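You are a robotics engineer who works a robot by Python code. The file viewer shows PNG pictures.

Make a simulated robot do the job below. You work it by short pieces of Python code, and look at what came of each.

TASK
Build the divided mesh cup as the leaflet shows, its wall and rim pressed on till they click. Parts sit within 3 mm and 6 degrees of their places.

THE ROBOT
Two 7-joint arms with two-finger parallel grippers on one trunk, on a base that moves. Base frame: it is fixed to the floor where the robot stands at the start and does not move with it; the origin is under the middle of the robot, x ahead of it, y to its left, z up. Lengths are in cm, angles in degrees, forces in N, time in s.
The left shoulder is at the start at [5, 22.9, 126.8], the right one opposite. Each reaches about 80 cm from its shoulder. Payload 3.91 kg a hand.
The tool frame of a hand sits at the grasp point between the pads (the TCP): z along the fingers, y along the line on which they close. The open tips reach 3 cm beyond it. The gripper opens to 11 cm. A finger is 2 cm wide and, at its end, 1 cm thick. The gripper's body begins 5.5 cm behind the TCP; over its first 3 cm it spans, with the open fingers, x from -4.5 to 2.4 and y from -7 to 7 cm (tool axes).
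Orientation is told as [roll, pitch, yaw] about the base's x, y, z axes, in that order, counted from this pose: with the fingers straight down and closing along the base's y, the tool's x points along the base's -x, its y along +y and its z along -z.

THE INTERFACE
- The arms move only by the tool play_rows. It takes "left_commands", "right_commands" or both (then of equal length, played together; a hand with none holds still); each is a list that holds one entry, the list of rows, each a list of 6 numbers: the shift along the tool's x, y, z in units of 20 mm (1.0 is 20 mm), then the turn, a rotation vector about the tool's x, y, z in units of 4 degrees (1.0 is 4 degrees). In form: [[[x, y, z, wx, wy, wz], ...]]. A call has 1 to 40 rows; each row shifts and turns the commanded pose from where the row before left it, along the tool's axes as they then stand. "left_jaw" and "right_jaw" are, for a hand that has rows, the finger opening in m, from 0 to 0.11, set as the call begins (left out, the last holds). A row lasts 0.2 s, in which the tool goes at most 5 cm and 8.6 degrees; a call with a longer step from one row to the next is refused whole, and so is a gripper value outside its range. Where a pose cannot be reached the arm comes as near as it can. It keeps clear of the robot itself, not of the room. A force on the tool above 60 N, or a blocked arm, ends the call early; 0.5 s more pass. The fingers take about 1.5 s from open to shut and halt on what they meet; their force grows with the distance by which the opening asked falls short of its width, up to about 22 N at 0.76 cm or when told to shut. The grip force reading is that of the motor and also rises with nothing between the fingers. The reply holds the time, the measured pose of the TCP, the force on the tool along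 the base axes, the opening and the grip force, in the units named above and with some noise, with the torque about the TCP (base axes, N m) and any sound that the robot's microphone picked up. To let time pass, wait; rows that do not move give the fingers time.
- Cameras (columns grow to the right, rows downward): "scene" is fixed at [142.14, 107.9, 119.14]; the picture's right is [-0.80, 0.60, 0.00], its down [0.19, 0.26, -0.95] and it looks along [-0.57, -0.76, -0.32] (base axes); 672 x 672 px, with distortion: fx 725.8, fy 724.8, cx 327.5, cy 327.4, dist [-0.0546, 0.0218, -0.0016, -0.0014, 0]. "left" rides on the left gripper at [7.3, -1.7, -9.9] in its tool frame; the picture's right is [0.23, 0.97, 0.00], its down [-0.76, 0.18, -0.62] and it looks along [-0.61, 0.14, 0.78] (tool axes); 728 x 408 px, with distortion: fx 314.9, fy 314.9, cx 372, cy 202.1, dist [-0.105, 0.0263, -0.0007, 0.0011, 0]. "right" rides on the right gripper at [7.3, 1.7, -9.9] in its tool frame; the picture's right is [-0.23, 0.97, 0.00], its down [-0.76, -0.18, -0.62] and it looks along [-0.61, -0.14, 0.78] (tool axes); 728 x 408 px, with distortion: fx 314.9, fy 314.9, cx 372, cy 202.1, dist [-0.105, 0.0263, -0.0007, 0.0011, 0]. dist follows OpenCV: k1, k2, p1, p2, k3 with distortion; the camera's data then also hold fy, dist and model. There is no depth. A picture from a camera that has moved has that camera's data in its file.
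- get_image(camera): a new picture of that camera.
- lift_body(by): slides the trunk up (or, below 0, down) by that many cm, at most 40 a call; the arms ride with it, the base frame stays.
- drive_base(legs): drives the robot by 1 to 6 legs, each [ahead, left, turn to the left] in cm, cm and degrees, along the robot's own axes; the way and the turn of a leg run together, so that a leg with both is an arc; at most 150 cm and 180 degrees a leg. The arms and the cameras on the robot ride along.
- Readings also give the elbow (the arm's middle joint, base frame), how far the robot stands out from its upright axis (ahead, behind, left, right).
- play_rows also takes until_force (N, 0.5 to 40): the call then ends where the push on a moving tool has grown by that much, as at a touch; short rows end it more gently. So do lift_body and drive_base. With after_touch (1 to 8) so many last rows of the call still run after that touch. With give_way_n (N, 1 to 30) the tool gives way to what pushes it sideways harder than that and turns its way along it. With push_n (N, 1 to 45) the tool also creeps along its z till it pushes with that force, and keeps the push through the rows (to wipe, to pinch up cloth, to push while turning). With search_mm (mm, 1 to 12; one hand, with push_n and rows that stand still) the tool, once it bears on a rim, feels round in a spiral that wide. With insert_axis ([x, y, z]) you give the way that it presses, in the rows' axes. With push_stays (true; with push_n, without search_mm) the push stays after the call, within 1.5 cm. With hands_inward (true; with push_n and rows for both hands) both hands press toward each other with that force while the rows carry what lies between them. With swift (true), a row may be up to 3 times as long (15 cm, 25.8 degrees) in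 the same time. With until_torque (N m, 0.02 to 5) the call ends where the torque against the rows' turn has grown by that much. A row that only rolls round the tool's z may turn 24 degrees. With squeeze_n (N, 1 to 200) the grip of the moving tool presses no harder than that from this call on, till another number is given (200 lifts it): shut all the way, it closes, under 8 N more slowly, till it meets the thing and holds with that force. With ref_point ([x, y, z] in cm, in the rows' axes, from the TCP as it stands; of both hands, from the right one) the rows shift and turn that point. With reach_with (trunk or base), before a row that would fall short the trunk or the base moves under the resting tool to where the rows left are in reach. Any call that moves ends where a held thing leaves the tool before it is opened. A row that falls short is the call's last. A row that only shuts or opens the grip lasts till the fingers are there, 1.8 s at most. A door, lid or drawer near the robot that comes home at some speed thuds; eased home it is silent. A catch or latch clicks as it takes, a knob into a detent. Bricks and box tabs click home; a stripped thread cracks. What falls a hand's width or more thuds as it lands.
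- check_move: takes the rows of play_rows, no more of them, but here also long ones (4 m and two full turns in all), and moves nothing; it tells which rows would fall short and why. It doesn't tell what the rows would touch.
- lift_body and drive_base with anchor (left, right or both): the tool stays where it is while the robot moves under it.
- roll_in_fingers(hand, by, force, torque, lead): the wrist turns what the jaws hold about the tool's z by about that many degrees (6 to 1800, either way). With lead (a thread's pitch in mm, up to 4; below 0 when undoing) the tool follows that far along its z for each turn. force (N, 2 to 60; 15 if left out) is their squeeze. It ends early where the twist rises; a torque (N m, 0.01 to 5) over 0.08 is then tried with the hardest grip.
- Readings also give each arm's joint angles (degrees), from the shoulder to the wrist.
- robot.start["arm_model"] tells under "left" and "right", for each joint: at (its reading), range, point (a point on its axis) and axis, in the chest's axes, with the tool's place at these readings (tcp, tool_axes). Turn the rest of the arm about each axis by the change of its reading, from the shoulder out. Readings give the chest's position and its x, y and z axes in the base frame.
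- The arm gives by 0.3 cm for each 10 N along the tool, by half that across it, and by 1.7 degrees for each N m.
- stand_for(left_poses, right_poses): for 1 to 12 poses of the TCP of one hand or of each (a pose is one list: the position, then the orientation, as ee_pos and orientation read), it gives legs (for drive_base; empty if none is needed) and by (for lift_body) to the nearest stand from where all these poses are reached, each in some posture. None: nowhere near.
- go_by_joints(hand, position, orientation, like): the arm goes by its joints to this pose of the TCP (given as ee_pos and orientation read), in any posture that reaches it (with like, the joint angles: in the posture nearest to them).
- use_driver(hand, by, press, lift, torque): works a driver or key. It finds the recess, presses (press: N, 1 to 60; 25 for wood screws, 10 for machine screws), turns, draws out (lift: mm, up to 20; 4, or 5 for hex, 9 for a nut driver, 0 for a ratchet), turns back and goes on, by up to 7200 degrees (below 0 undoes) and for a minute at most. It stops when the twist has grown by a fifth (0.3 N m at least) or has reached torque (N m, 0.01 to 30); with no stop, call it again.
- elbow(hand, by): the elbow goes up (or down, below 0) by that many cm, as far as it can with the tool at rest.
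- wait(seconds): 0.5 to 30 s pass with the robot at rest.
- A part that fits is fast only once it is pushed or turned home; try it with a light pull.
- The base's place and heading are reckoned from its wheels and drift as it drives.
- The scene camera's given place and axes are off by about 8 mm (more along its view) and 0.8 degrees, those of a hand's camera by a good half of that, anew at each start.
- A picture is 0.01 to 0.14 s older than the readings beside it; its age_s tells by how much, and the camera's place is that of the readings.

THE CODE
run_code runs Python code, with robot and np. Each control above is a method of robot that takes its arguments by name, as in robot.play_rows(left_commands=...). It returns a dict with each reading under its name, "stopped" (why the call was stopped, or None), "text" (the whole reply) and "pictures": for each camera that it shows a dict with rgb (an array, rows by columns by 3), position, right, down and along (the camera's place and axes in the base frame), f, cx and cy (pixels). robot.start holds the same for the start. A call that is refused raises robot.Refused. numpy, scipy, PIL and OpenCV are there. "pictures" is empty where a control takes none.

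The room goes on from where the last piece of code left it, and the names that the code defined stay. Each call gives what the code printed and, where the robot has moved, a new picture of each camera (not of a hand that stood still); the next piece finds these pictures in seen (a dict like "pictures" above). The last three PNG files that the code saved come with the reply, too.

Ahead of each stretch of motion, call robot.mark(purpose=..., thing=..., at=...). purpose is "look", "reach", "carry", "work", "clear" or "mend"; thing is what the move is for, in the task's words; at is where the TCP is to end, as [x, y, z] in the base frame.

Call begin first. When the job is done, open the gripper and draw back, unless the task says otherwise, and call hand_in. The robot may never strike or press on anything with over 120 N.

Request:
begin()

```text
The code runs in /workdir/runs/start0.
time: 0.0
left_ee_pos: [34.38, 28.08, 102.24]
left_orientation: [0.0, 0.0, 0.0]
left_force: [1.0, 0.1, 0.4]
left_wrist_torque: [-0.03, -0.02, 0.01]
left_finger_gap: 10.99
left_gripper_force: 0.1
left_joint angles: [46.5, 68.3, -53.0, 128.1, -104.4, 95.7, -125.9]
left_elbow: [15.3, 51.05, 118.78]
right_ee_pos: [47.75, -4.9, 99.23]
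right_orientation: [0.0, 0.0, 0.0]
right_force: [-0.3, -0.2, -0.4]
right_wrist_torque: [0.01, -0.01, -0.01]
right_finger_gap: 11.0
right_gripper_force: 0.1
right_joint angles: [47.5, 7.0, -44.6, 86.5, 39.5, -115.2, 49.5]
right_elbow: [28.98, -25.41, 107.1]
trunk travel left (down, up): [-48.8, 1.5]
robot x, y, heading: [0.14, 0.02, 0.0]
stands out: [52.6, 29.5, 58.0, 32.0]
chest position: [-0.02, 0.1, 126.76]
chest axes: [[1.0, 0.0, 0.0], [0.0, 1.0, 0.0], [0.0, 0.0, 1.0]]
at 0 s; pictures: scene, right, left
```

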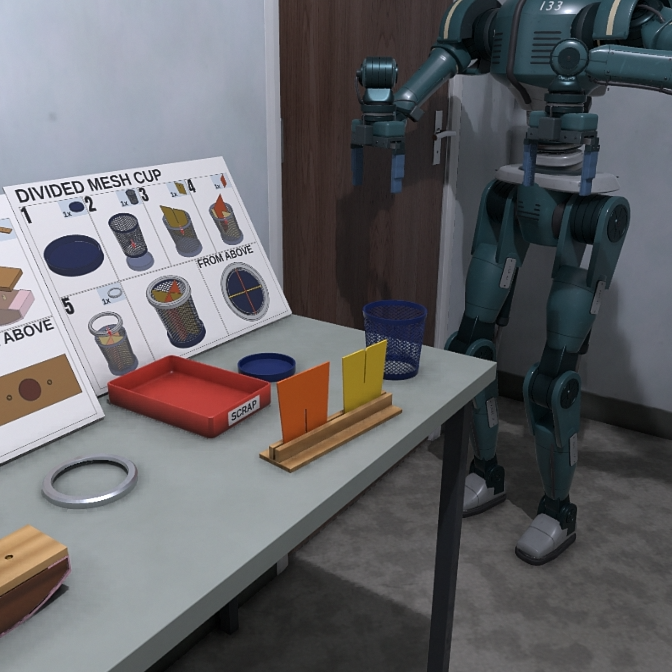

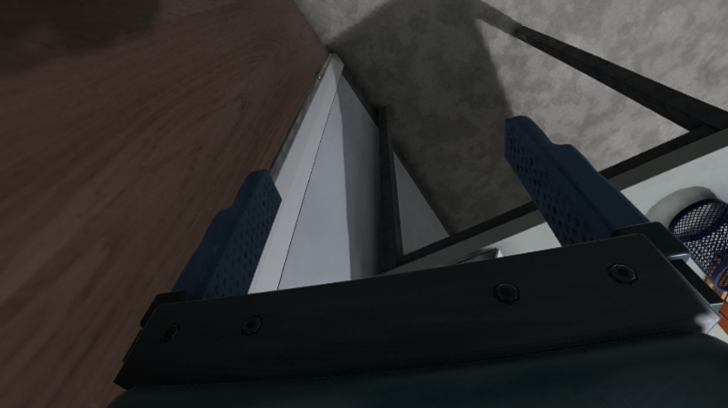

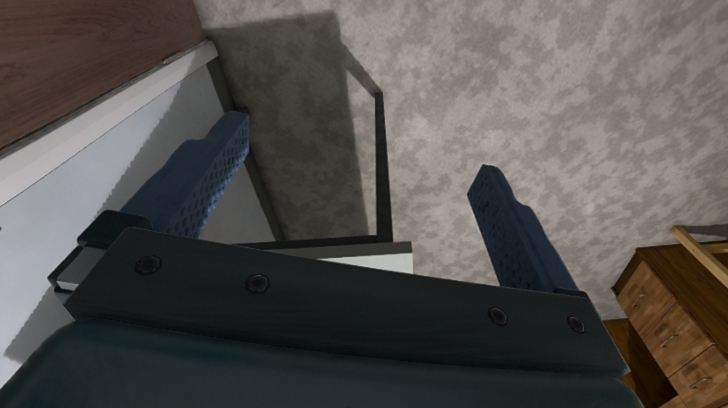

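```python
import cv2, numpy as np
from PIL import Image
print(robot.start.keys())
print(robot.start['arm_model'])
p=robot.start['pictures']
print({k:(v if k!='rgb' else v.shape) for k,v in p['scene'].items()})
print({k:(v if k!='rgb' else v.shape) for k,v in p['right'].items()})
def crop(pic,box,s,name):
    rgb=pic['rgb'] if isinstance(pic,dict) else pic
    x0,y0,x1,y1=box
    im=Image.fromarray(np.asarray(rgb).astype(np.uint8)).crop(box).resize((int((x1-x0)*s),int((y1-y0)*s)),Image.BICUBIC)
    im.save(name)
ims=[robot.get_image(camera='scene') for i in range(8)]
print(ims[0].keys(), ims[0]['text'])
S=np.mean([i['pictures']['scene']['rgb'].astype(float) for i in ims],0)
crop(S,(0,150,300,400),4,'a.png')
crop(S,(220,280,460,490),5,'b.png')
crop(S,(0,340,280,640),4,'c.png')
```

```text
dict_keys(['stopped', 'text', 'time', 'left_ee_pos', 'left_orientation', 'left_force', 'left_wrist_torque', 'left_finger_gap', 'left_gripper_force', 'left_joint angles', 'left_elbow', 'right_ee_pos', 'right_orientation', 'right_force', 'right_wrist_torque', 'right_finger_gap', 'right_gripper_force', 'right_joint angles', 'right_elbow', 'trunk travel left (down, up)', 'robot x, y, heading', 'stands out', 'chest position', 'chest axes', 'pictures', 'arm_model'])
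{'left': {'at': [46.48, 68.28, -53.0, 128.13, -104.35, 95.68, -125.91], 'range': [[-66.0, 170.0], [-23.0, 147.0], [-147.0, 147.0], [2.0, 144.0], [-164.0, 164.0], [-115.0, 115.0], [-172.0, 172.0]], 'point': [[5.0, 16.46, 0.0], [5.0, 22.9, 0.0], [7.5, 31.54, -2.37], [15.22, 51.11, -8.05], [22.42, 44.46, -7.6], [34.33, 28.02, -5.58], [34.33, 28.02, -11.08]], 'axis': [[0.0, -1.0, 0.0], [0.6886, 0.0, 0.7251], [-0.2684, -0.929, 0.2549], [-0.1446, -0.2227, -0.9641], [-0.5834, 0.8061, -0.0987], [0.8101, 0.5863, 0.0002], [0.0, -0.0003, 1.0]], 'slides': [False, False, False, False, False, False, False], 'tcp': [34.33, 28.02, -24.58], 'tool_axes': [[-1.0, 0.0003, 0.0], [0.0003, 1.0, 0.0003], [0.0, 0.0003, -1.0]]}, 'right': {'at': [47.5, 6.96, -44.61, 86.46, 39.53, -115.16, 49.5], 'range': [[-66.0, 170.0], [-23.0, 147.0], [-147.0, 147.0], [2.0, 144.0], [-164.0, 164.0], [-115.0, 115.0], [-172.0, 172.0]], 'point': [[5.0, -16.46, 0.0], [5.0, -22.9, 0.0], [11.81, -24.03, -6.24], [28.78, -25.26, -19.85], [35.81, -18.99, -17.17], [47.81, -4.95, -8.5], [47.81, -4.95, -14.0]], 'axis': [[0.0, -1.0, 0.0], [-0.6756, 0.0, -0.7373], [0.7319, -0.1212, -0.6706], [0.4108, -0.7067, 0.5761], [0.5879, 0.6882, 0.4251], [0.7603, -0.6495, 0.0], [-0.0001, -0.0001, -1.0]], 'slides': [False, False, False, False, False, False, False], 'tcp': [47.8, -4.95, -27.5], 'tool_axes': [[-1.0, 0.0001, 0.0001], [0.0001, 1.0, -0.0001], [-0.0001, -0.0001, -1.0]]}}
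{'position': array([142.14, 107.9 , 119.14]), 'right': array([-0.801 ,  0.5987,  0.    ]), 'down': array([ 0.193 ,  0.2583, -0.9466]), 'along': array([-0.5667, -0.7582, -0.3224]), 'f': 725.8, 'cx': 327.5, 'cy': 327.4, 'fy': 724.8, 'dist': array([-0.0546,  0.0218, -0.0016, -0.0014,  0.    ]), 'model': 'radial', 'age_s': 0.044, 'rgb': (672, 672, 3)}
{'position': array([ 40.44,  -3.24, 109.23]), 'right': array([ 2.284e-01,  9.735e-01, -5.000e-04]), 'down': array([ 0.7608, -0.1782,  0.6241]), 'along': array([ 0.6074, -0.143 , -0.7814]), 'f': 314.9, 'cx': 372.0, 'cy': 202.1, 'fy': 314.9, 'dist': array([-0.105 ,  0.0263, -0.0007,  0.0011,  0.    ]), 'model': 'radial', 'age_s': 0.033, 'rgb': (408, 728, 3)}
dict_keys(['stopped', 'text', 'taken', 'pictures']) taken
at 0 s; pictures: a.png, b.png, c.png
```

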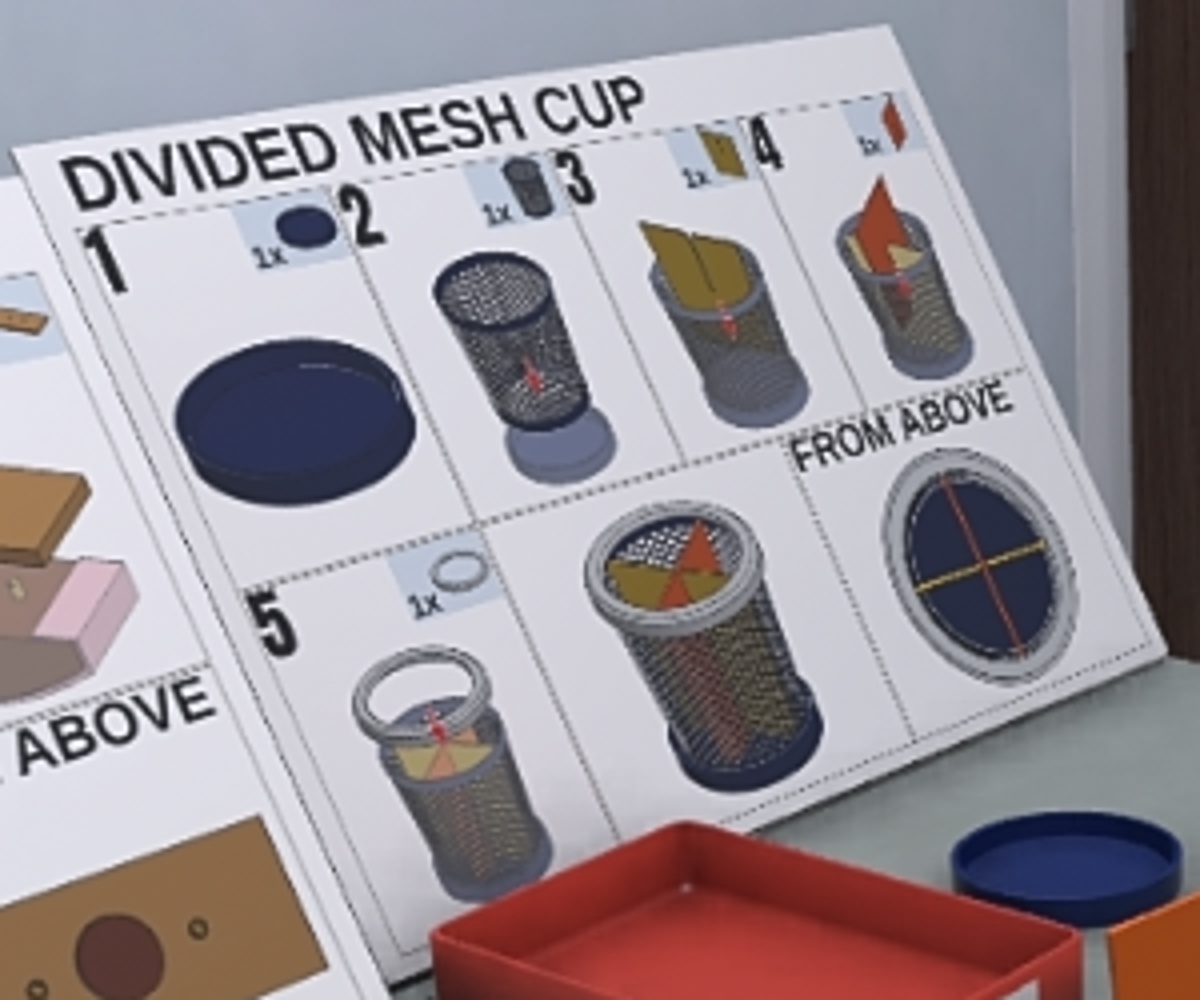

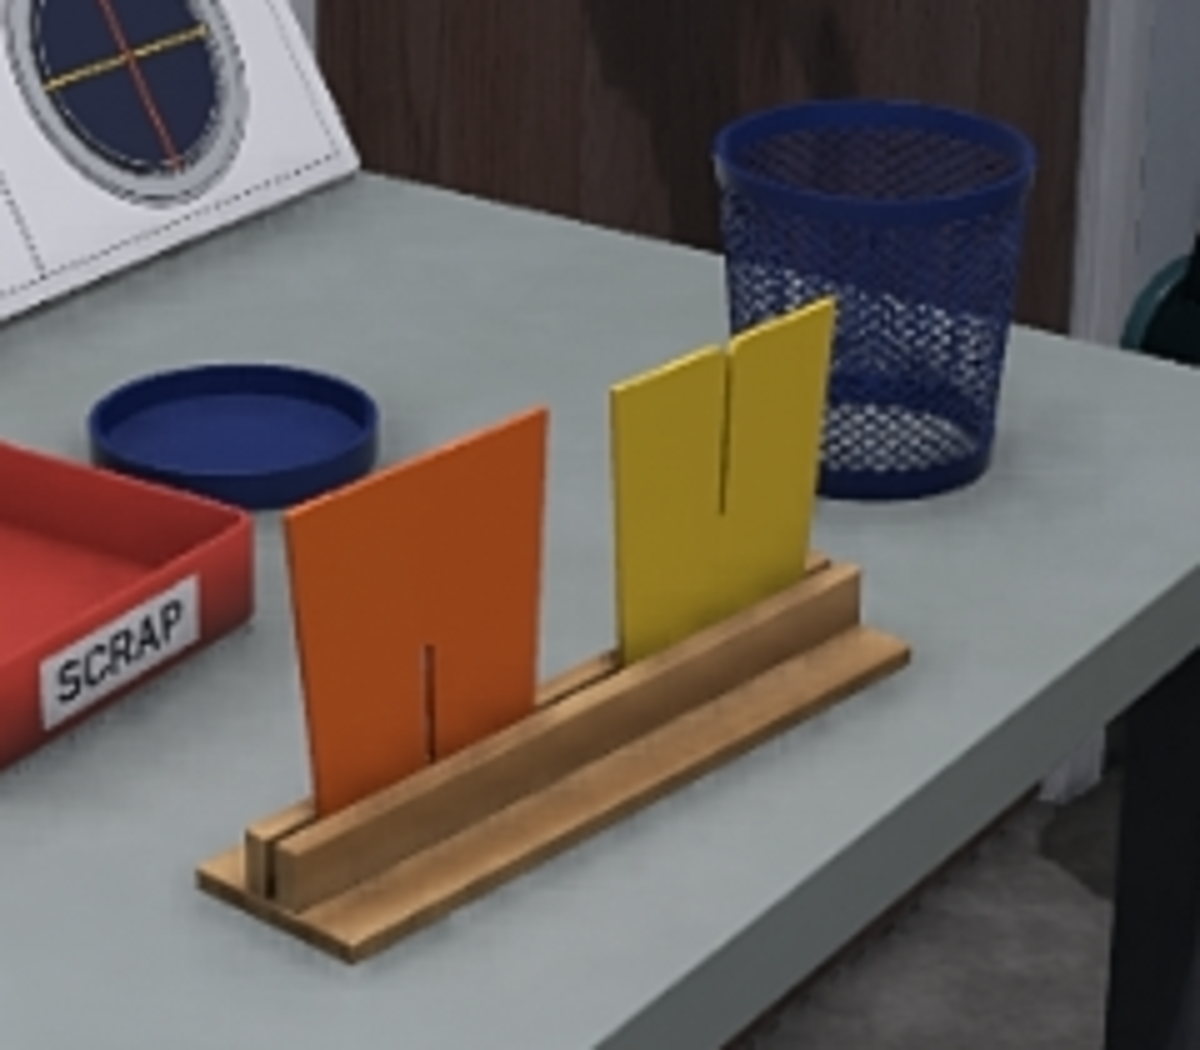

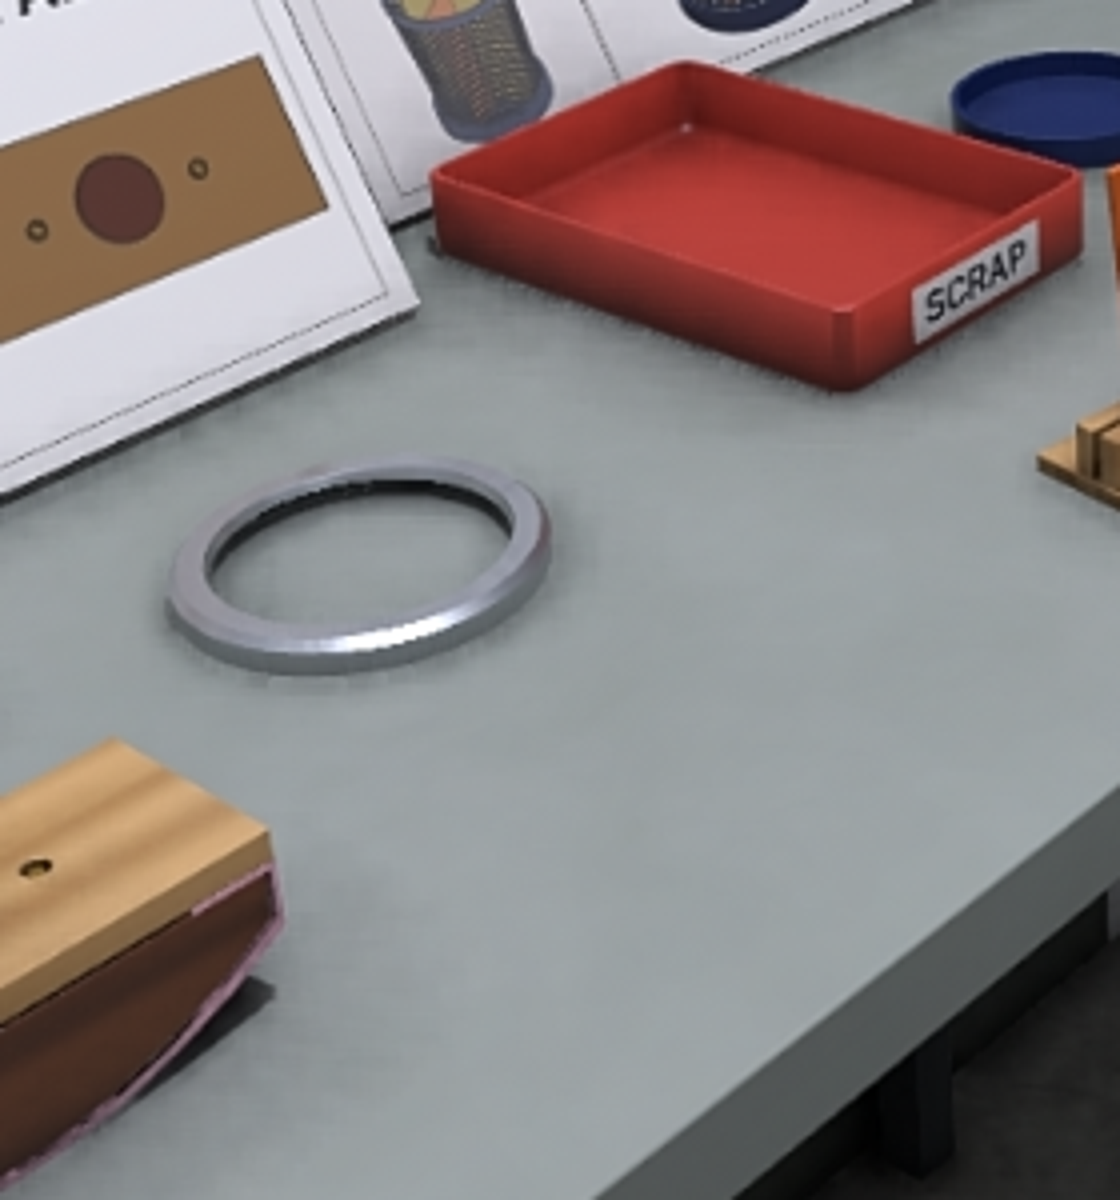

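```python
from scipy.spatial.transform import Rotation as Rot
from scipy.optimize import least_squares
def KD(p):
    return np.array([[p['f'],0,p['cx']],[0,p.get('fy',p['f']),p['cy']],[0,0,1.]]), np.array(p.get('dist',np.zeros(5)),float)
def CR(p):
    M=np.array([p['right'],p['down'],p['along']],float).T
    u,s,vt=np.linalg.svd(M); return u@vt
def ray(p,uv):
    K,D=KD(p)
    uv=np.array(uv,float).reshape(-1,1,2)
    n=cv2.undistortPointsIter(uv,K,D,None,None,(cv2.TERM_CRITERIA_COUNT|cv2.TERM_CRITERIA_EPS,100,1e-9)).reshape(-1,2)
    d=np.c_[n,np.ones(len(n))]@CR(p).T
    return d/np.linalg.norm(d,axis=1,keepdims=True)
def onz(p,uv,z):
    d=ray(p,uv); o=np.array(p['position'],float)
    r=o+d*((z-o[2])/d[:,2])[:,None]
    return r[0] if len(r)==1 else r
def proj(p,X):
    K,D=KD(p)
    X=(np.array(X,float).reshape(-1,3)-p['position'])@CR(p)
    uv,_=cv2.projectPoints(X,np.zeros(3),np.zeros(3),K,D)
    return uv.reshape(-1,2)
def tri(obs):
    A=np.zeros((3,3));b=np.zeros(3)
    for p,uv in obs:
        d=ray(p,uv)[0];M=np.eye(3)-np.outer(d,d);A+=M;b+=M@p['position']
    X=np.linalg.solve(A,b)
    return X,[np.round(proj(p,X)[0]-uv,1) for p,uv in obs]
def grab(cam,n=6):
    ims=[robot.get_image(camera=cam)['pictures'][cam] for i in range(n)]
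    q=dict(ims[-1]); q['rgb']=np.mean([i['rgb'].astype(float) for i in ims],0)
    for k in ['position','right','down','along']:
        q[k]=np.mean([i[k] for i in ims],0)
    return q
S0=grab('scene',10);R0=grab('right');L0=grab('left')
crop(R0,(560,100,728,340),5,'a.png')
crop(L0,(300,200,460,300),6,'b.png')
crop(S0,(380,320,520,420),7,'c.png')
```

```text
at 0 s; pictures: a.png, b.png, c.png
```

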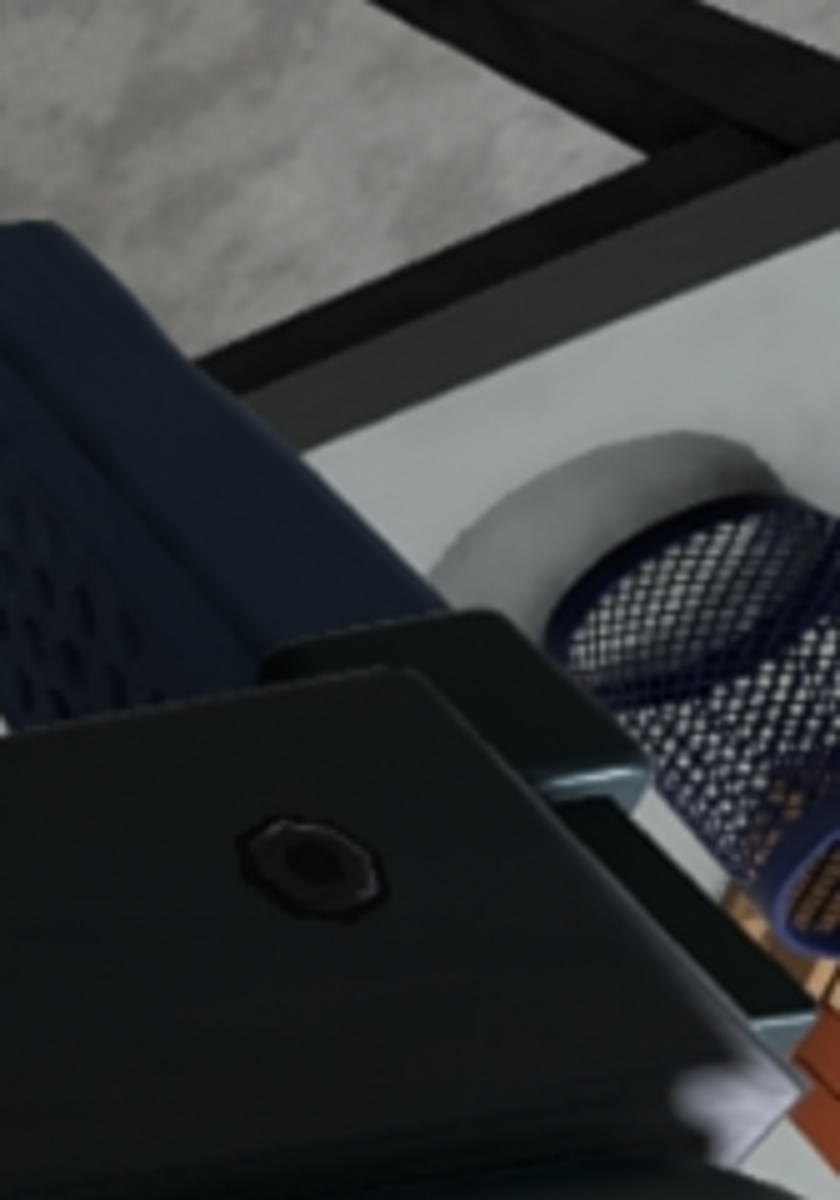

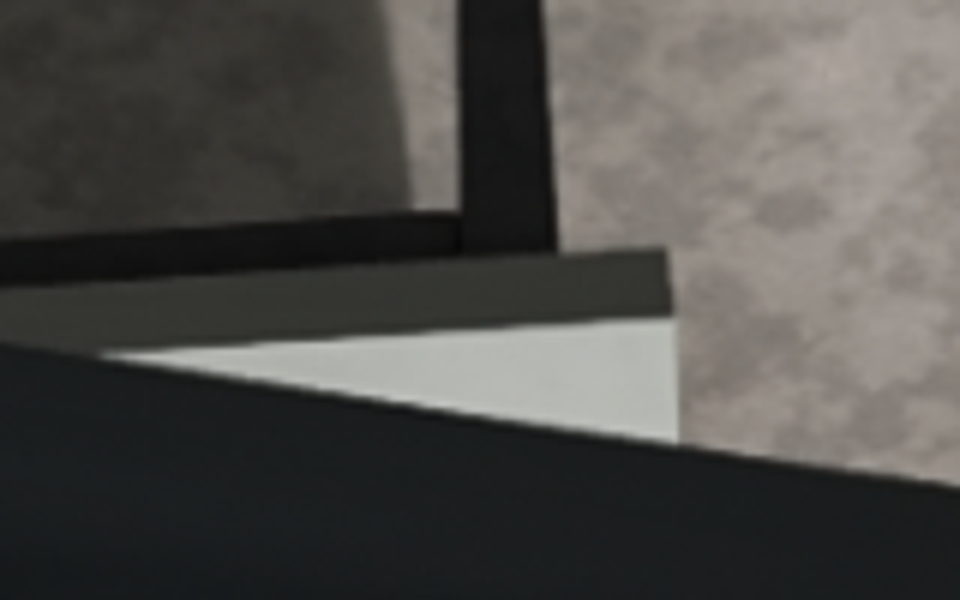

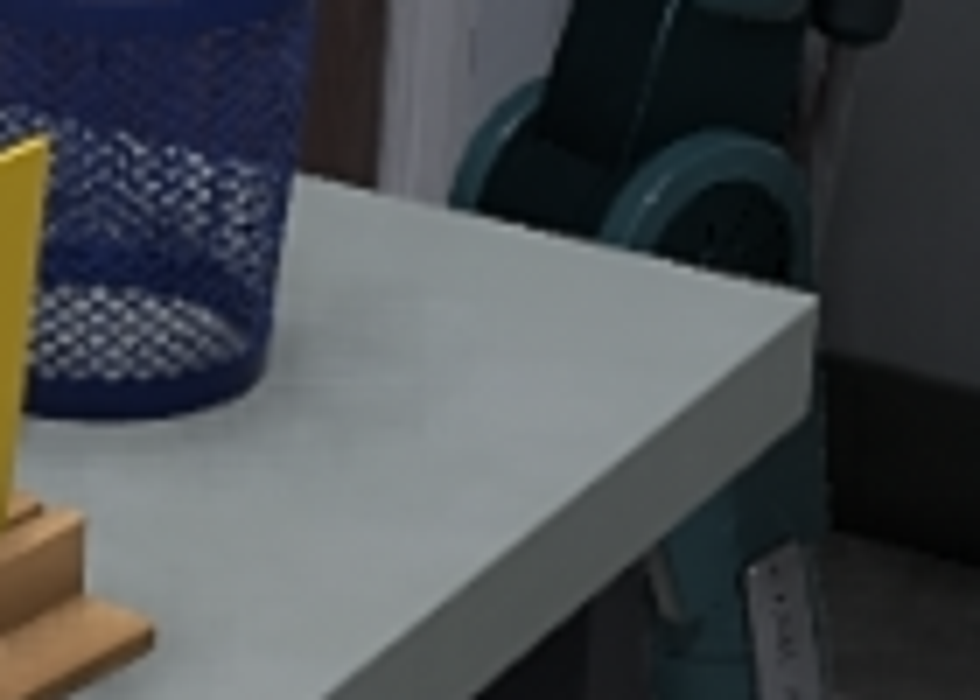

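```python
def px(box,s,uv): return np.array(box[:2])+np.array(uv)/s-0.5
X,e=tri([(S0,px((380,320),7,(818,297))),(L0,px((300,200),6,(673,317)))]);print(X,e)
zt=X[2]
for n,uv in dict(base=(267,369),wall=(393,370),rim=(90,484),edge1=(110,670),far=(292,314),rack1=(259,457),rack2=(290,472),rack3=(402,412),tray=(211,437),tray2=(109,402),tray3=(270,402),leaf=(104,416),blot=(68,587)).items(): print(n,onz(S0,uv,zt).round(1))
print(onz(R0,(620,190),zt),onz(R0,(727,145),zt))
print('floor', [onz(L0,uv,0).round(0) for uv in [(379,93),(208,30),(250,130),(620,265),(640,247)]])
print('floor', [onz(R0,uv,0).round(0) for uv in [(520,32),(332,52),(382,108),(296,0)]])
# top-down map
def topview(p,z,xr,yr,res,name=None):
    xs=np.arange(xr[0],xr[1],res);ys=np.arange(yr[1],yr[0],-res)
    XX,YY=np.meshgrid(xs,ys)
    uv=proj(p,np.c_[XX.ravel(),YY.ravel(),np.full(XX.size,z)]).astype(np.float32)
    im=cv2.remap(np.asarray(p['rgb']).astype(np.float32),uv[:,0].reshape(XX.shape),uv[:,1].reshape(XX.shape),cv2.INTER_CUBIC)
    im=np.clip(im,0,255).astype(np.uint8)
    if name: Image.fromarray(im).save(name)
    return im
topview(S0,zt,(40,160),(-30,70),0.1,'a.png')
```

```text
[60.77209574 41.04689671 78.92449796] [array([-3.2, -1.1]), array([ 3. , -1.3])]
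base [90.  23.2 78.9]
wall [75.4 34.6 78.9]
rim [122.3  39.5  78.9]
edge1 [130.2  65.7  78.9]
far [72.1  3.4 78.9]
rack1 [104.9  45.1  78.9]
rack2 [103.9  50.   78.9]
rack3 [84.  46.  78.9]
tray [106.9  37.5  78.9]
tray2 [113.   20.6  78.9]
tray3 [95.9 33.3 78.9]
leaf [115.1  24.4  78.9]
blot [129.7  54.7  78.9]
[69.27212932 22.22148343 78.92449796] [65.19023819 33.75842854 78.92449796]
floor [array([65., 38.,  0.]), array([ 56., -23.,   0.]), array([90., -8., -0.]), array([127., 199.,   0.]), array([112., 199.,   0.])]
floor [array([68., 39.,  0.]), array([ 61., -22.,   0.]), array([ 84., -10.,   0.]), array([ 44., -28.,   0.])]
at 0 s; pictures: a.png
```

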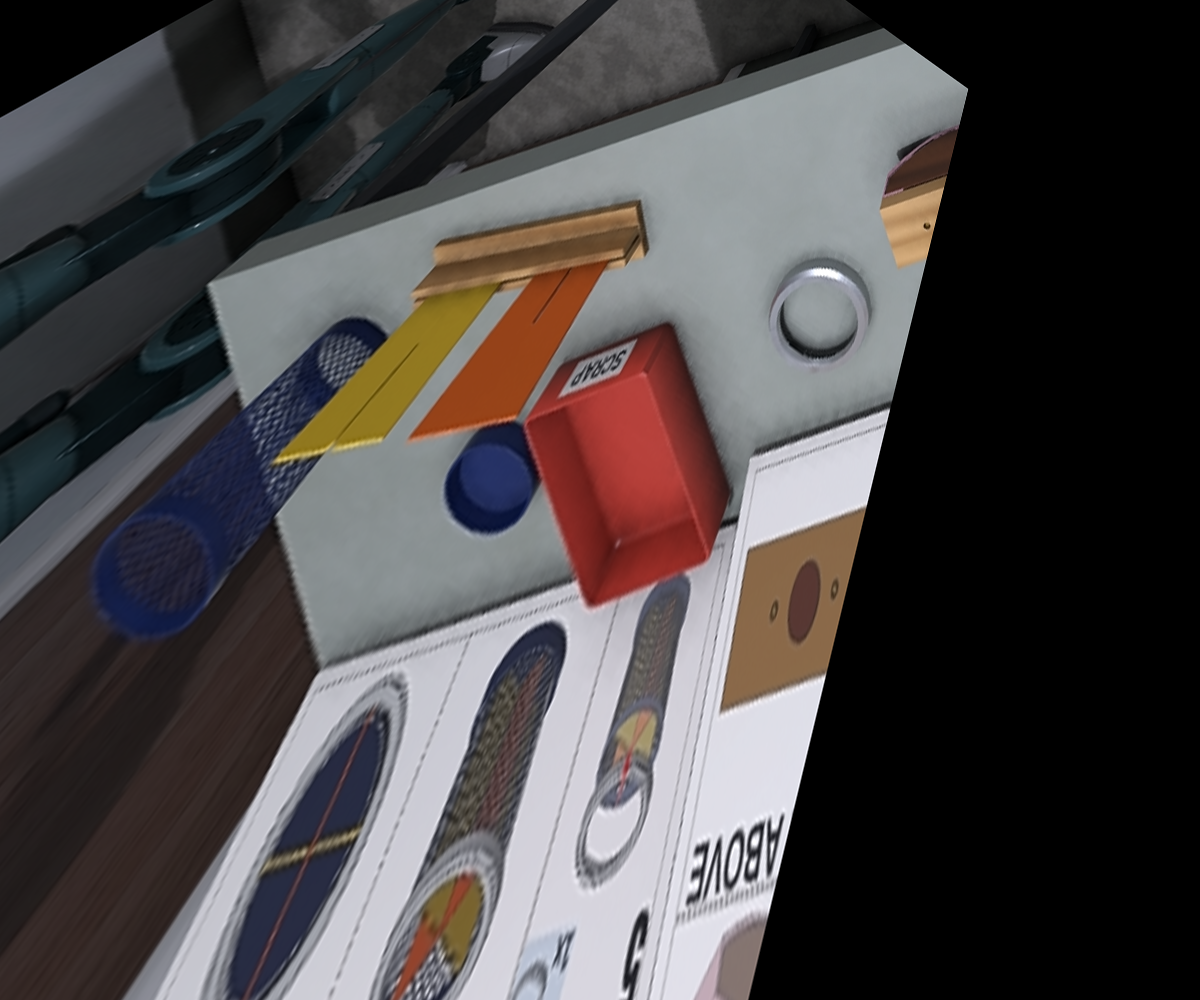

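```python
AM=robot.start['arm_model']
def fk(h,q):
    m=AM[h];R=np.eye(3);t=np.zeros(3);el=None
    for i in range(7):
        a=np.array(m['axis'][i]);a=a/np.linalg.norm(a);p=np.array(m['point'][i])
        if i==3: el=R@p+t
        Ri=Rot.from_rotvec(a*np.radians(q[i]-m['at'][i])).as_matrix()
        t=R@(p-Ri@p)+t;R=R@Ri
    return R@np.array(m['tcp'])+t,R@np.array(m['tool_axes']).T,el
T0=np.diag([-1.,1,-1])
def RM(o): return Rot.from_euler('xyz',o,degrees=True).as_matrix()@T0
def ik(h,P,R,q0=None):
    m=AM[h];rg=np.array(m['range']);q0=np.clip(np.array(m['at'] if q0 is None else q0),rg[:,0]+1,rg[:,1]-1)
    mid=rg.mean(1);hw=(rg[:,1]-rg[:,0])/2
    def f(q):
        p,r,_=fk(h,q)
        return np.r_[p-P,30*Rot.from_matrix(r@R.T).as_rotvec(),0.15*((q-mid)/hw)**3]
    s=least_squares(f,q0,bounds=(rg[:,0],rg[:,1]))
    return s.x,np.linalg.norm(s.fun[:6])
# sizes
b=(220,280)
def fitc(P):
    A=np.c_[2*P[:,:2],np.ones(len(P))];s=np.linalg.lstsq(A,(P[:,:2]**2).sum(1),rcond=None)[0]
    return s[:2],np.sqrt(s[2]+s[:2]@s[:2])
print('wall bottom',fitc(onz(S0,px(b,5,[(820,496),(865,501),(920,496),(965,483),(991,460)]),zt)))
for h in (9,9.5,10,10.5): print('wall top',h,fitc(onz(S0,px(b,5,[(713,150),(760,113),(860,98),(960,110),(1035,155),(880,203)]),zt+h)))
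print('base top',fitc(onz(S0,px(b,5,[(88,425),(140,378),(235,362),(330,375),(380,415),(240,479)]),zt+1.3)))
print('rim',fitc(onz(S0,px((0,340),4,[(167,600),(220,655),(320,675),(450,648),(553,545)]),zt+0.1)))
a1=onz(S0,px(b,5,(268,900)),zt+.5);a2=onz(S0,px(b,5,(350,963)),zt);a3=onz(S0,px(b,5,(910,662)),zt)
d=(a2-a3)/np.linalg.norm(a2-a3);print('rack dir',np.degrees(np.arctan2(d[1],d[0])))
n=np.array([-d[1],d[0],0])
def onplane(p,uv,P0,n):
    r=ray(p,uv);o=p['position'];return o+r*(((P0-o)@n)/(r@n))[:,None]
print(onplane(S0,px(b,5,[(286,514),(548,405),(613,388),(835,296),(430,645),(723,515)]),a1,n).round(2))
C0=np.array([60.8,41.]);ang=np.radians(19.4);U=np.array([np.cos(ang),np.sin(ang)]);V=np.array([np.sin(ang),-np.cos(ang)])
poses={'right':[('wall',75.4,34.6,89,-20),('wallhi',75.4,34.6,98,-20),('base',90,23.2,89,-20),('yel',88,43.5,89,11.5),('yelhi',88,43.5,101,11.5),('yelcup',90,23.2,102,58),('yelcuplo',90,23.2,90,58),('or',99,46,89,11.5),('orhi',99,46,101,11.5),('orcup',90,23.2,102,-32)],
'left':[('rim',122.3,39.5,82,-80),('cup',90,23.2,91,-100),('cuphi',90,23.2,96,-100)]}
for u,v,hd in [(28,-27,-70.6),(30,-27,-80)]:
    B=C0+u*U+v*V;Rb=Rot.from_euler('z',hd,degrees=True).as_matrix();print(u,v,hd,B)
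    for h in poses:
        q=None
        for nm,x,y,z,yw in poses[h]:
            q,e=ik(h,Rb.T@(np.array([x,y,z])-np.r_[B,126.8]),Rb.T@RM([0,0,yw]),q)
            print('  ',h,nm,q.round(0),round(e,2))
```

```text
wall bottom (array([75.39165564, 34.30186558]), np.float64(3.8471352159452734))
wall top 9 (array([74.67162077, 33.73942631]), np.float64(4.823164059671795))
wall top 9.5 (array([75.75230785, 34.92730683]), np.float64(4.745908149233637))
wall top 10 (array([76.83299493, 36.11518735]), np.float64(4.668652238796816))
wall top 10.5 (array([77.913682  , 37.30306787]), np.float64(4.591396328359317))
base top (array([90.53311985, 23.97760266]), np.float64(4.430982160029804))
rim (array([122.18604636,  39.40342559]), np.float64(4.893651261593512))
rack dir 11.255742129225887
[[103.53  47.13  88.45]
 [ 95.26  45.49  88.51]
 [ 93.01  45.04  88.27]
 [ 84.62  43.37  88.3 ]
 [ 99.2   46.27  83.81]
 [ 88.88  44.22  83.68]]
28 -27 -70.6 [78.24188386 75.76752346]
   right wall [ 61.  44. -91. 110.  63. -77.  19.] 0.0
   right wallhi [ 79.  46. -97. 118.  76. -81.  22.] 0.0
   right base [ 68.  12. -88.  61.  72. -77.  -0.] 0.0
   right yel [  66.   18. -100.  105.   63.  -79.    9.] 0.0
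   right yelhi [  89.   19. -102.  114.   84.  -79.   14.] 0.0
   right yelcup [ 86.  17. -95.  73.  89. -83. -73.] 0.0
   right yelcuplo [ 69.  13. -89.  62.  74. -78. -77.] 0.0
   right or [ 65.  -2. -98.  84.  65. -81.   7.] 0.0
   right orhi [ 87.  -2. -99.  93.  86. -81.  13.] 0.0
   right orcup [ 86.  17. -95.  72.  89. -83.  17.] 0.0
   left rim [  64.   43.  -97.   73. -103.   61. -155.] 0.0
   left cup [  73.  -11.  -97.   37.  -98.   75. -159.] 0.0
   left cuphi [  79.   -8.  -97.   45.  -94.   79. -155.] 0.0
30 -27 -80 [80.12832918 76.43184572]
   right wall [ 65.  34. -94. 102.  66. -77.  11.] 0.0
   right wallhi [ 81.  37. -98. 110.  79. -80.  15.] 0.0
   right base [ 68.  -1. -87.  47.  71. -78. -11.] 0.0
   right yel [  67.   12. -100.   99.   64.  -80.    1.] 0.0
   right yelhi [  89.   12. -102.  109.   85.  -79.    6.] 0.0
   right yelcup [ 85.   4. -94.  60.  88. -84. -82.] 0.0
   right yelcuplo [ 69.  -0. -88.  49.  73. -78. -88.] 0.0
   right or [ 63.  -8. -97.  79.  64. -83.  -1.] 0.0
   right orhi [ 85.  -8. -98.  89.  85. -83.   6.] 0.0
   right orcup [ 85.   4. -94.  60.  88. -84.   8.] 0.0
   left rim [  59.   56.  -94.   84. -106.   59. -147.] 0.0
   left cup [  75.    2.  -98.   52.  -97.   74. -148.] 0.0
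   left cuphi [  81.    4.  -99.   58.  -93.   77. -145.] 0.0
at 0 s; pictures: none, as the robot has not moved
```

```python
print('floor scene',[onz(S0,uv,0).round(0) for uv in [(671,671),(671,435),(671,550),(535,563),(575,545),(515,550),(470,515),(600,420)]])
print('floor left',[onz(L0,uv,0).round(0) for uv in [(400,0),(550,0),(727,0),(727,100),(727,200)]])
def arc(p0,p1):
    th=np.radians(p1[2]-p0[2]);c,s=np.cos(np.radians(p0[2])),np.sin(np.radians(p0[2]))
    d=np.array([[c,s],[-s,c]])@(np.array(p1[:2])-p0[:2])
    Vm=np.array([[np.sin(th),-(1-np.cos(th))],[1-np.cos(th),np.sin(th)]])/th if abs(th)>1e-6 else np.eye(2)
    return [*np.linalg.solve(Vm,d),np.degrees(th)]
print(arc([0.14,0.02,0],[79.0,76.6,-78]))
crop(S0,(330,0,672,600),2,'a.png')
help(robot.drive_base)
```

```text
floor scene [array([11., 56.,  0.]), array([-94.,  -3.,  -0.]), array([-30.,  33.,   0.]), array([ 4., 14.,  0.]), array([-11.,  16.,   0.]), array([4., 7., 0.]), array([  1., -12.,   0.]), array([-84., -25.,   0.])]
floor left [array([34., 37.,  0.]), array([22., 83.,  0.]), array([  7., 139.,   0.]), array([ 33., 171.,   0.]), array([ 73., 219.,   0.])]
[np.float64(14.160826638627986), np.float64(118.04898376688217), np.float64(-78.0)]
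Help on function call in module __main__:

call(**given)
at 0 s; pictures: a.png
```

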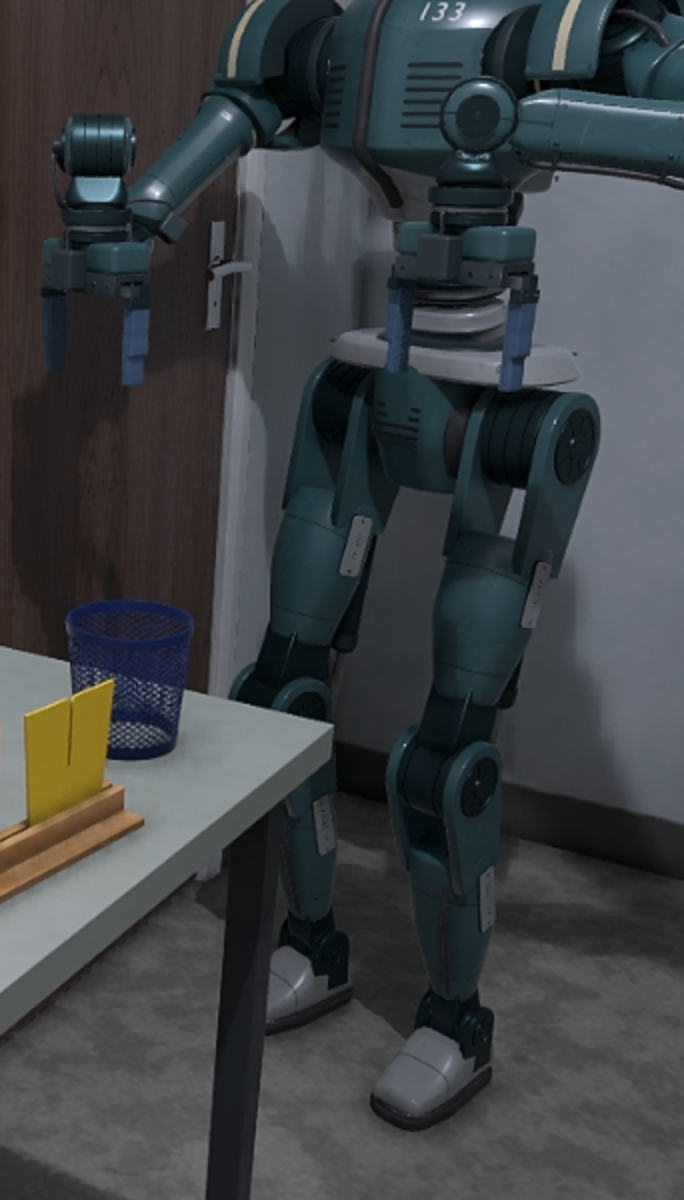

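```python
robot.mark(purpose='reach',thing='mesh wall',at=[84,29,99])
r=robot.drive_base(legs=[[14.2,118.0,-78]])
print(r['text'])
```

```text
time: 10.6
left_ee_pos: [114.08, 47.93, 102.21]
left_orientation: [0.0, 0.0, -78.4]
left_force: [0.4, -0.9, 0.8]
left_wrist_torque: [0.01, 0.04, 0.03]
left_finger_gap: 10.99
left_gripper_force: 0.1
left_joint angles: [46.5, 68.3, -53.0, 128.1, -104.4, 95.7, -125.9]
left_elbow: [132.81, 71.09, 118.92]
right_ee_pos: [84.64, 27.98, 99.36]
right_orientation: [0.0, 0.0, -78.3]
right_force: [-0.3, 1.0, 0.0]
right_wrist_torque: [0.01, 0.02, 0.02]
right_finger_gap: 11.0
right_gripper_force: 0.0
right_joint angles: [47.5, 7.0, -44.6, 86.5, 39.5, -115.2, 49.5]
right_elbow: [60.67, 42.62, 106.99]
trunk travel left (down, up): [-48.8, 1.5]
robot x, y, heading: [79.62, 75.95, -78.4]
stands out: [52.6, 29.5, 58.0, 32.0]
chest position: [79.7, 75.73, 126.84]
chest axes: [[0.2029, -0.9792, -0.0001], [0.9792, 0.2029, 0.0003], [-0.0003, -0.0002, 1.0]]
cut short: leg 1
at 11 s; pictures: scene, right, left
```

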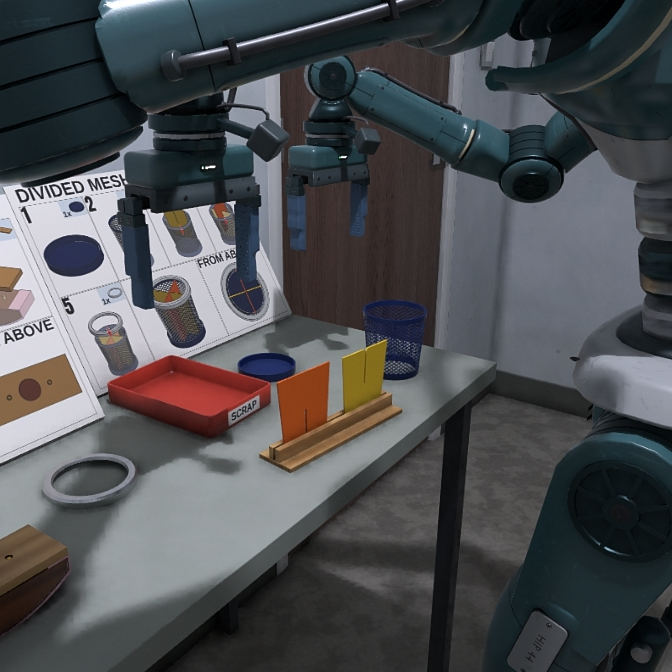

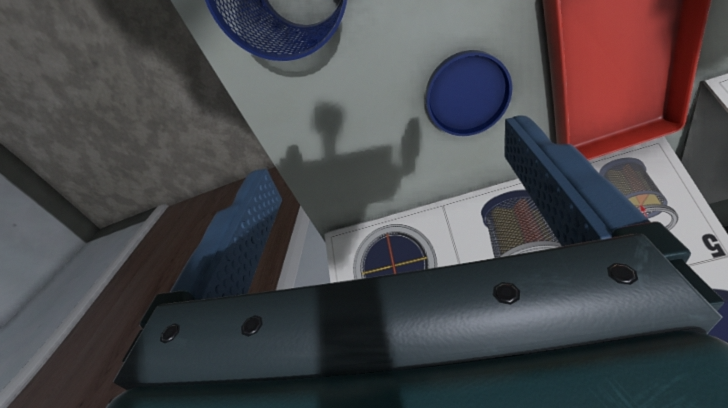

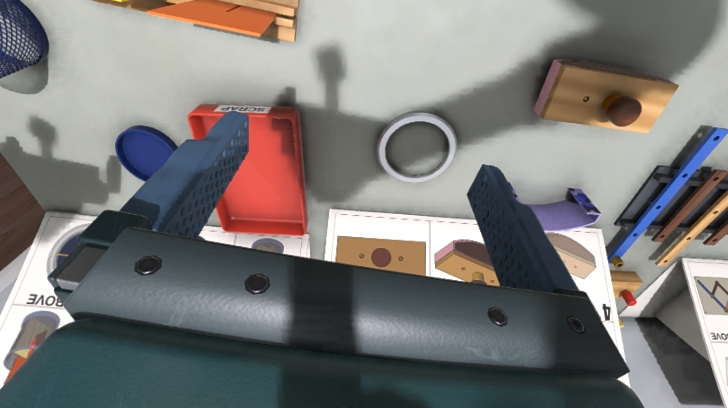

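```python
print(r['stopped'], [k for k in r.keys()])
S1=grab('scene',10);R1=grab('right',10);L1=grab('left',10)
st1=r
ps=[robot.get_image(camera='right')['pictures']['right'] for i in range(6)]
for q in ps: print(q['position'],q['along'])
crop(R1,(190,0,530,150),4,'a.png')
crop(L1,(360,95,480,200),9,'b.png')
crop(L1,(0,0,320,200),4,'c.png')
```

```text
None ['stopped', 'text', 'time', 'left_ee_pos', 'left_orientation', 'left_force', 'left_wrist_torque', 'left_finger_gap', 'left_gripper_force', 'left_joint angles', 'left_elbow', 'right_ee_pos', 'right_orientation', 'right_force', 'right_wrist_torque', 'right_finger_gap', 'right_gripper_force', 'right_joint angles', 'right_elbow', 'trunk travel left (down, up)', 'robot x, y, heading', 'stands out', 'chest position', 'chest axes', 'cut short', 'pictures']
[ 84.78  35.43 109.19] [-0.0163 -0.6231 -0.7821]
[ 84.78  35.43 109.19] [-0.0163 -0.6231 -0.7821]
[ 84.78  35.43 109.19] [-0.0163 -0.6231 -0.7821]
[ 84.78  35.43 109.19] [-0.0163 -0.6231 -0.7821]
[ 84.78  35.43 109.19] [-0.0163 -0.6231 -0.7821]
[ 84.78  35.43 109.19] [-0.0163 -0.6231 -0.7821]
at 11 s; pictures: a.png, b.png, c.png
```

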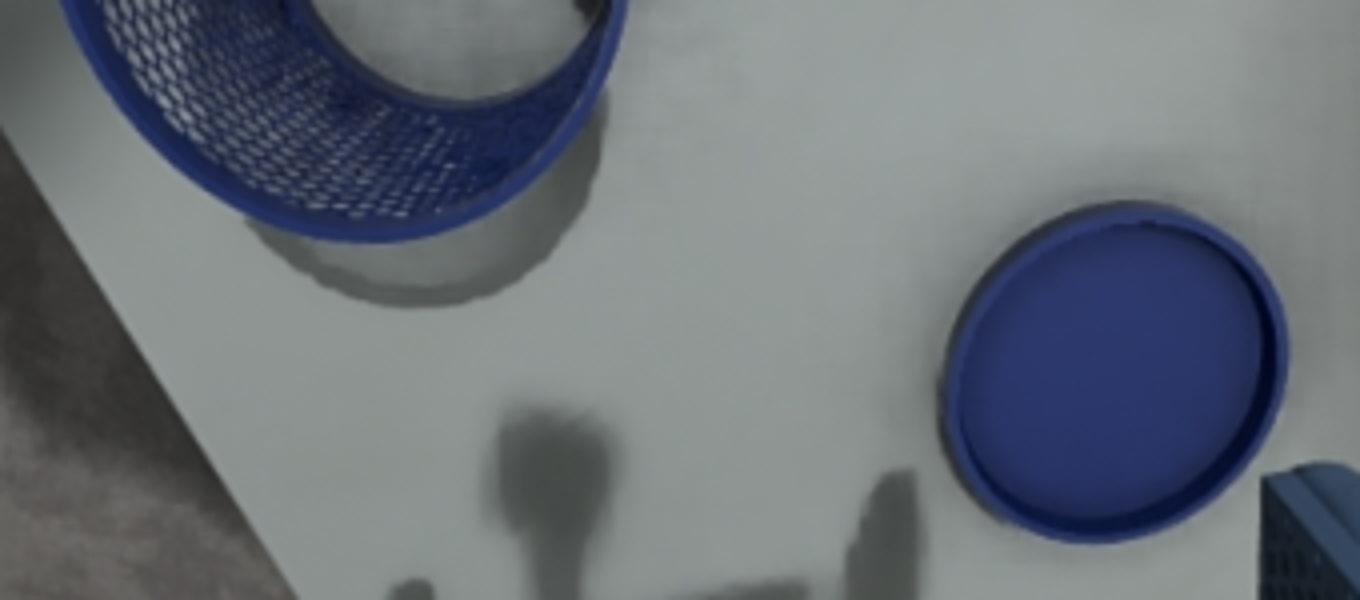

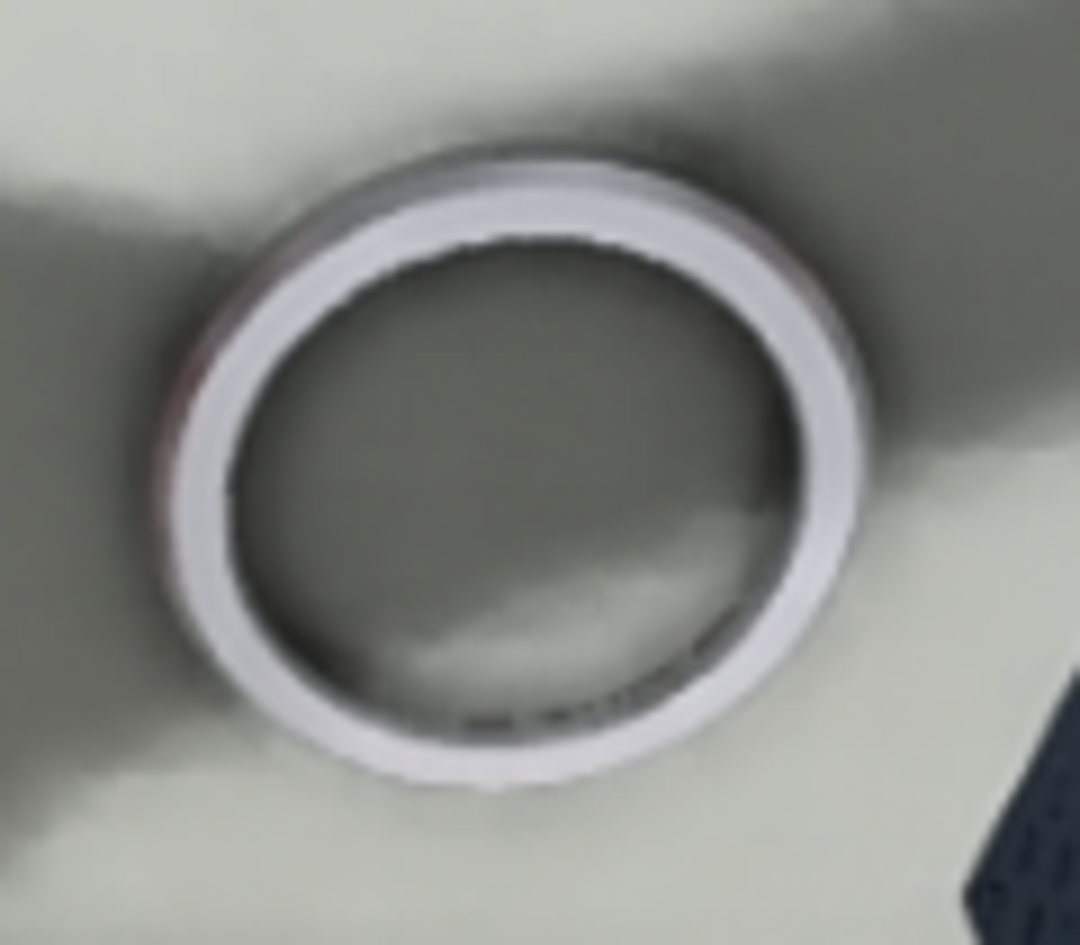

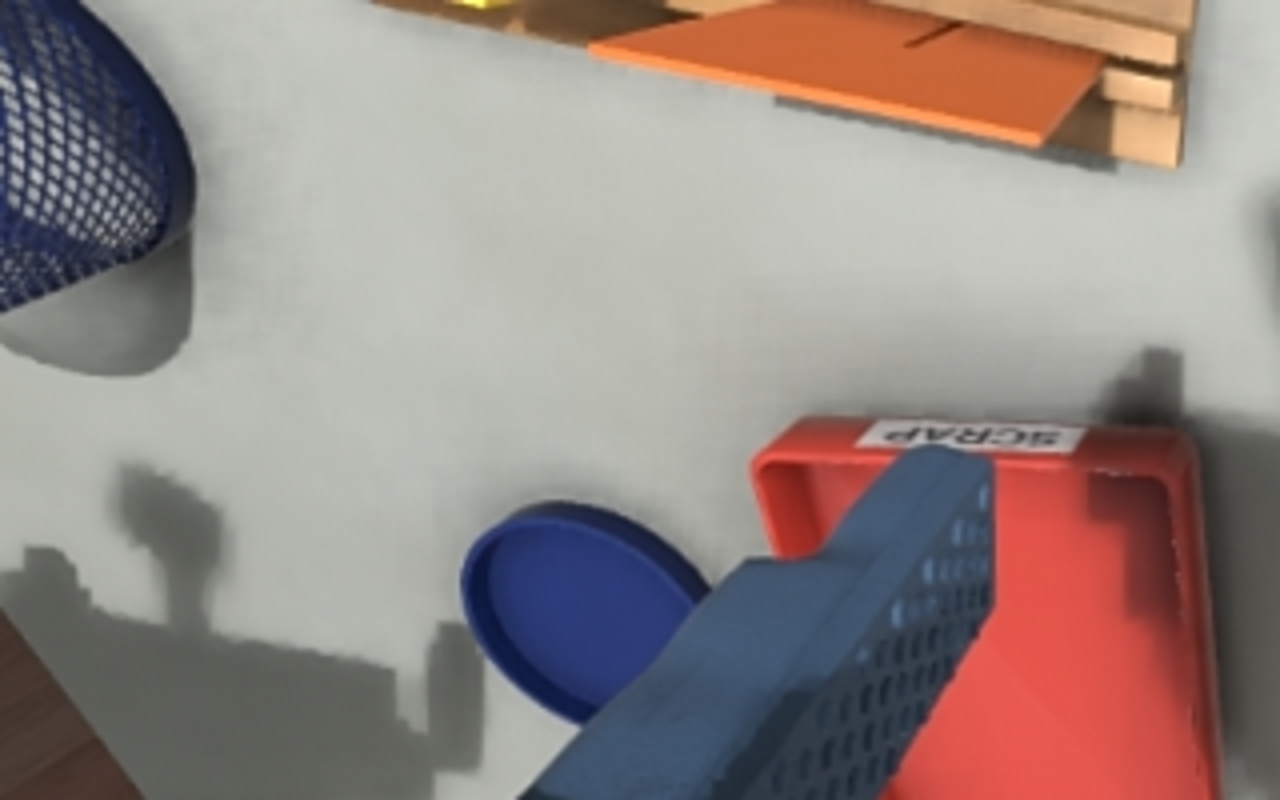

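```python
print(np.abs(ps[0]['rgb'].astype(int)-ps[1]['rgb']).mean())
def gam(p,g=0.55): return 255*(np.asarray(p['rgb'])/255.)**g
def mosaic(items,name):
    ims=[]
    for rgb,box,s in items:
        ims.append(Image.fromarray(np.clip(rgb,0,255).astype(np.uint8)).crop(box).resize((int((box[2]-box[0])*s),int((box[3]-box[1])*s)),Image.BICUBIC))
    W=sum(i.width for i in ims);H=max(i.height for i in ims);o=Image.new('RGB',(W,H));x=0
    for i in ims:o.paste(i,(x,0));x+=i.width
    o.save(name)
mosaic([(gam(R1),(220,150,300,250),8),(gam(R1),(490,100,570,200),8)],'a.png')
mosaic([(gam(L1),(190,100,270,200),8),(gam(L1),(450,150,530,250),8)],'b.png')
crop(gam(S1),(100,110,400,320),4.5,'c.png')
for h,P in (('right',R1),('left',L1)):
    t=np.array(st1[h+'_ee_pos']);R=RM(st1[h+'_orientation'])
    print(h,R.T@(P['position']-t),(R.T@CR(P)).T.round(4))
    pts=np.array([[x,y,3] for y in(-5.5,5.5) for x in (1,0,-1)])@R.T+t
    print(proj(P,pts).round(1).tolist(),proj(S1,pts).round(1).tolist())
```

```text
7.751929137039431
right [ 7.26681972  1.64785654 -9.83      ] [[-2.282e-01  9.736e-01  1.000e-04]
 [-7.614e-01 -1.784e-01 -6.233e-01]
 [-6.068e-01 -1.423e-01  7.820e-01]]
[[256.8, 161.4], [265.5, 178.2], [273.7, 193.8], [492.2, 111.4], [492.4, 132.0], [492.4, 151.0]] [[345.7, 248.6], [340.4, 247.6], [335.1, 246.6], [292.1, 262.2], [286.7, 261.0], [281.3, 259.9]]
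left [ 7.34322777 -1.65728873 -9.91      ] [[ 0.2281  0.9736 -0.0015]
 [-0.7619  0.1775 -0.6229]
 [-0.6062  0.1432  0.7823]]
[[252.6, 112.8], [252.3, 133.1], [252.2, 152.0], [486.1, 161.9], [477.5, 178.6], [469.3, 194.1]] [[235.3, 295.3], [228.6, 293.4], [222.0, 291.5], [140.6, 321.6], [134.0, 319.3], [127.6, 316.9]]
at 11 s; pictures: a.png, b.png, c.png
```

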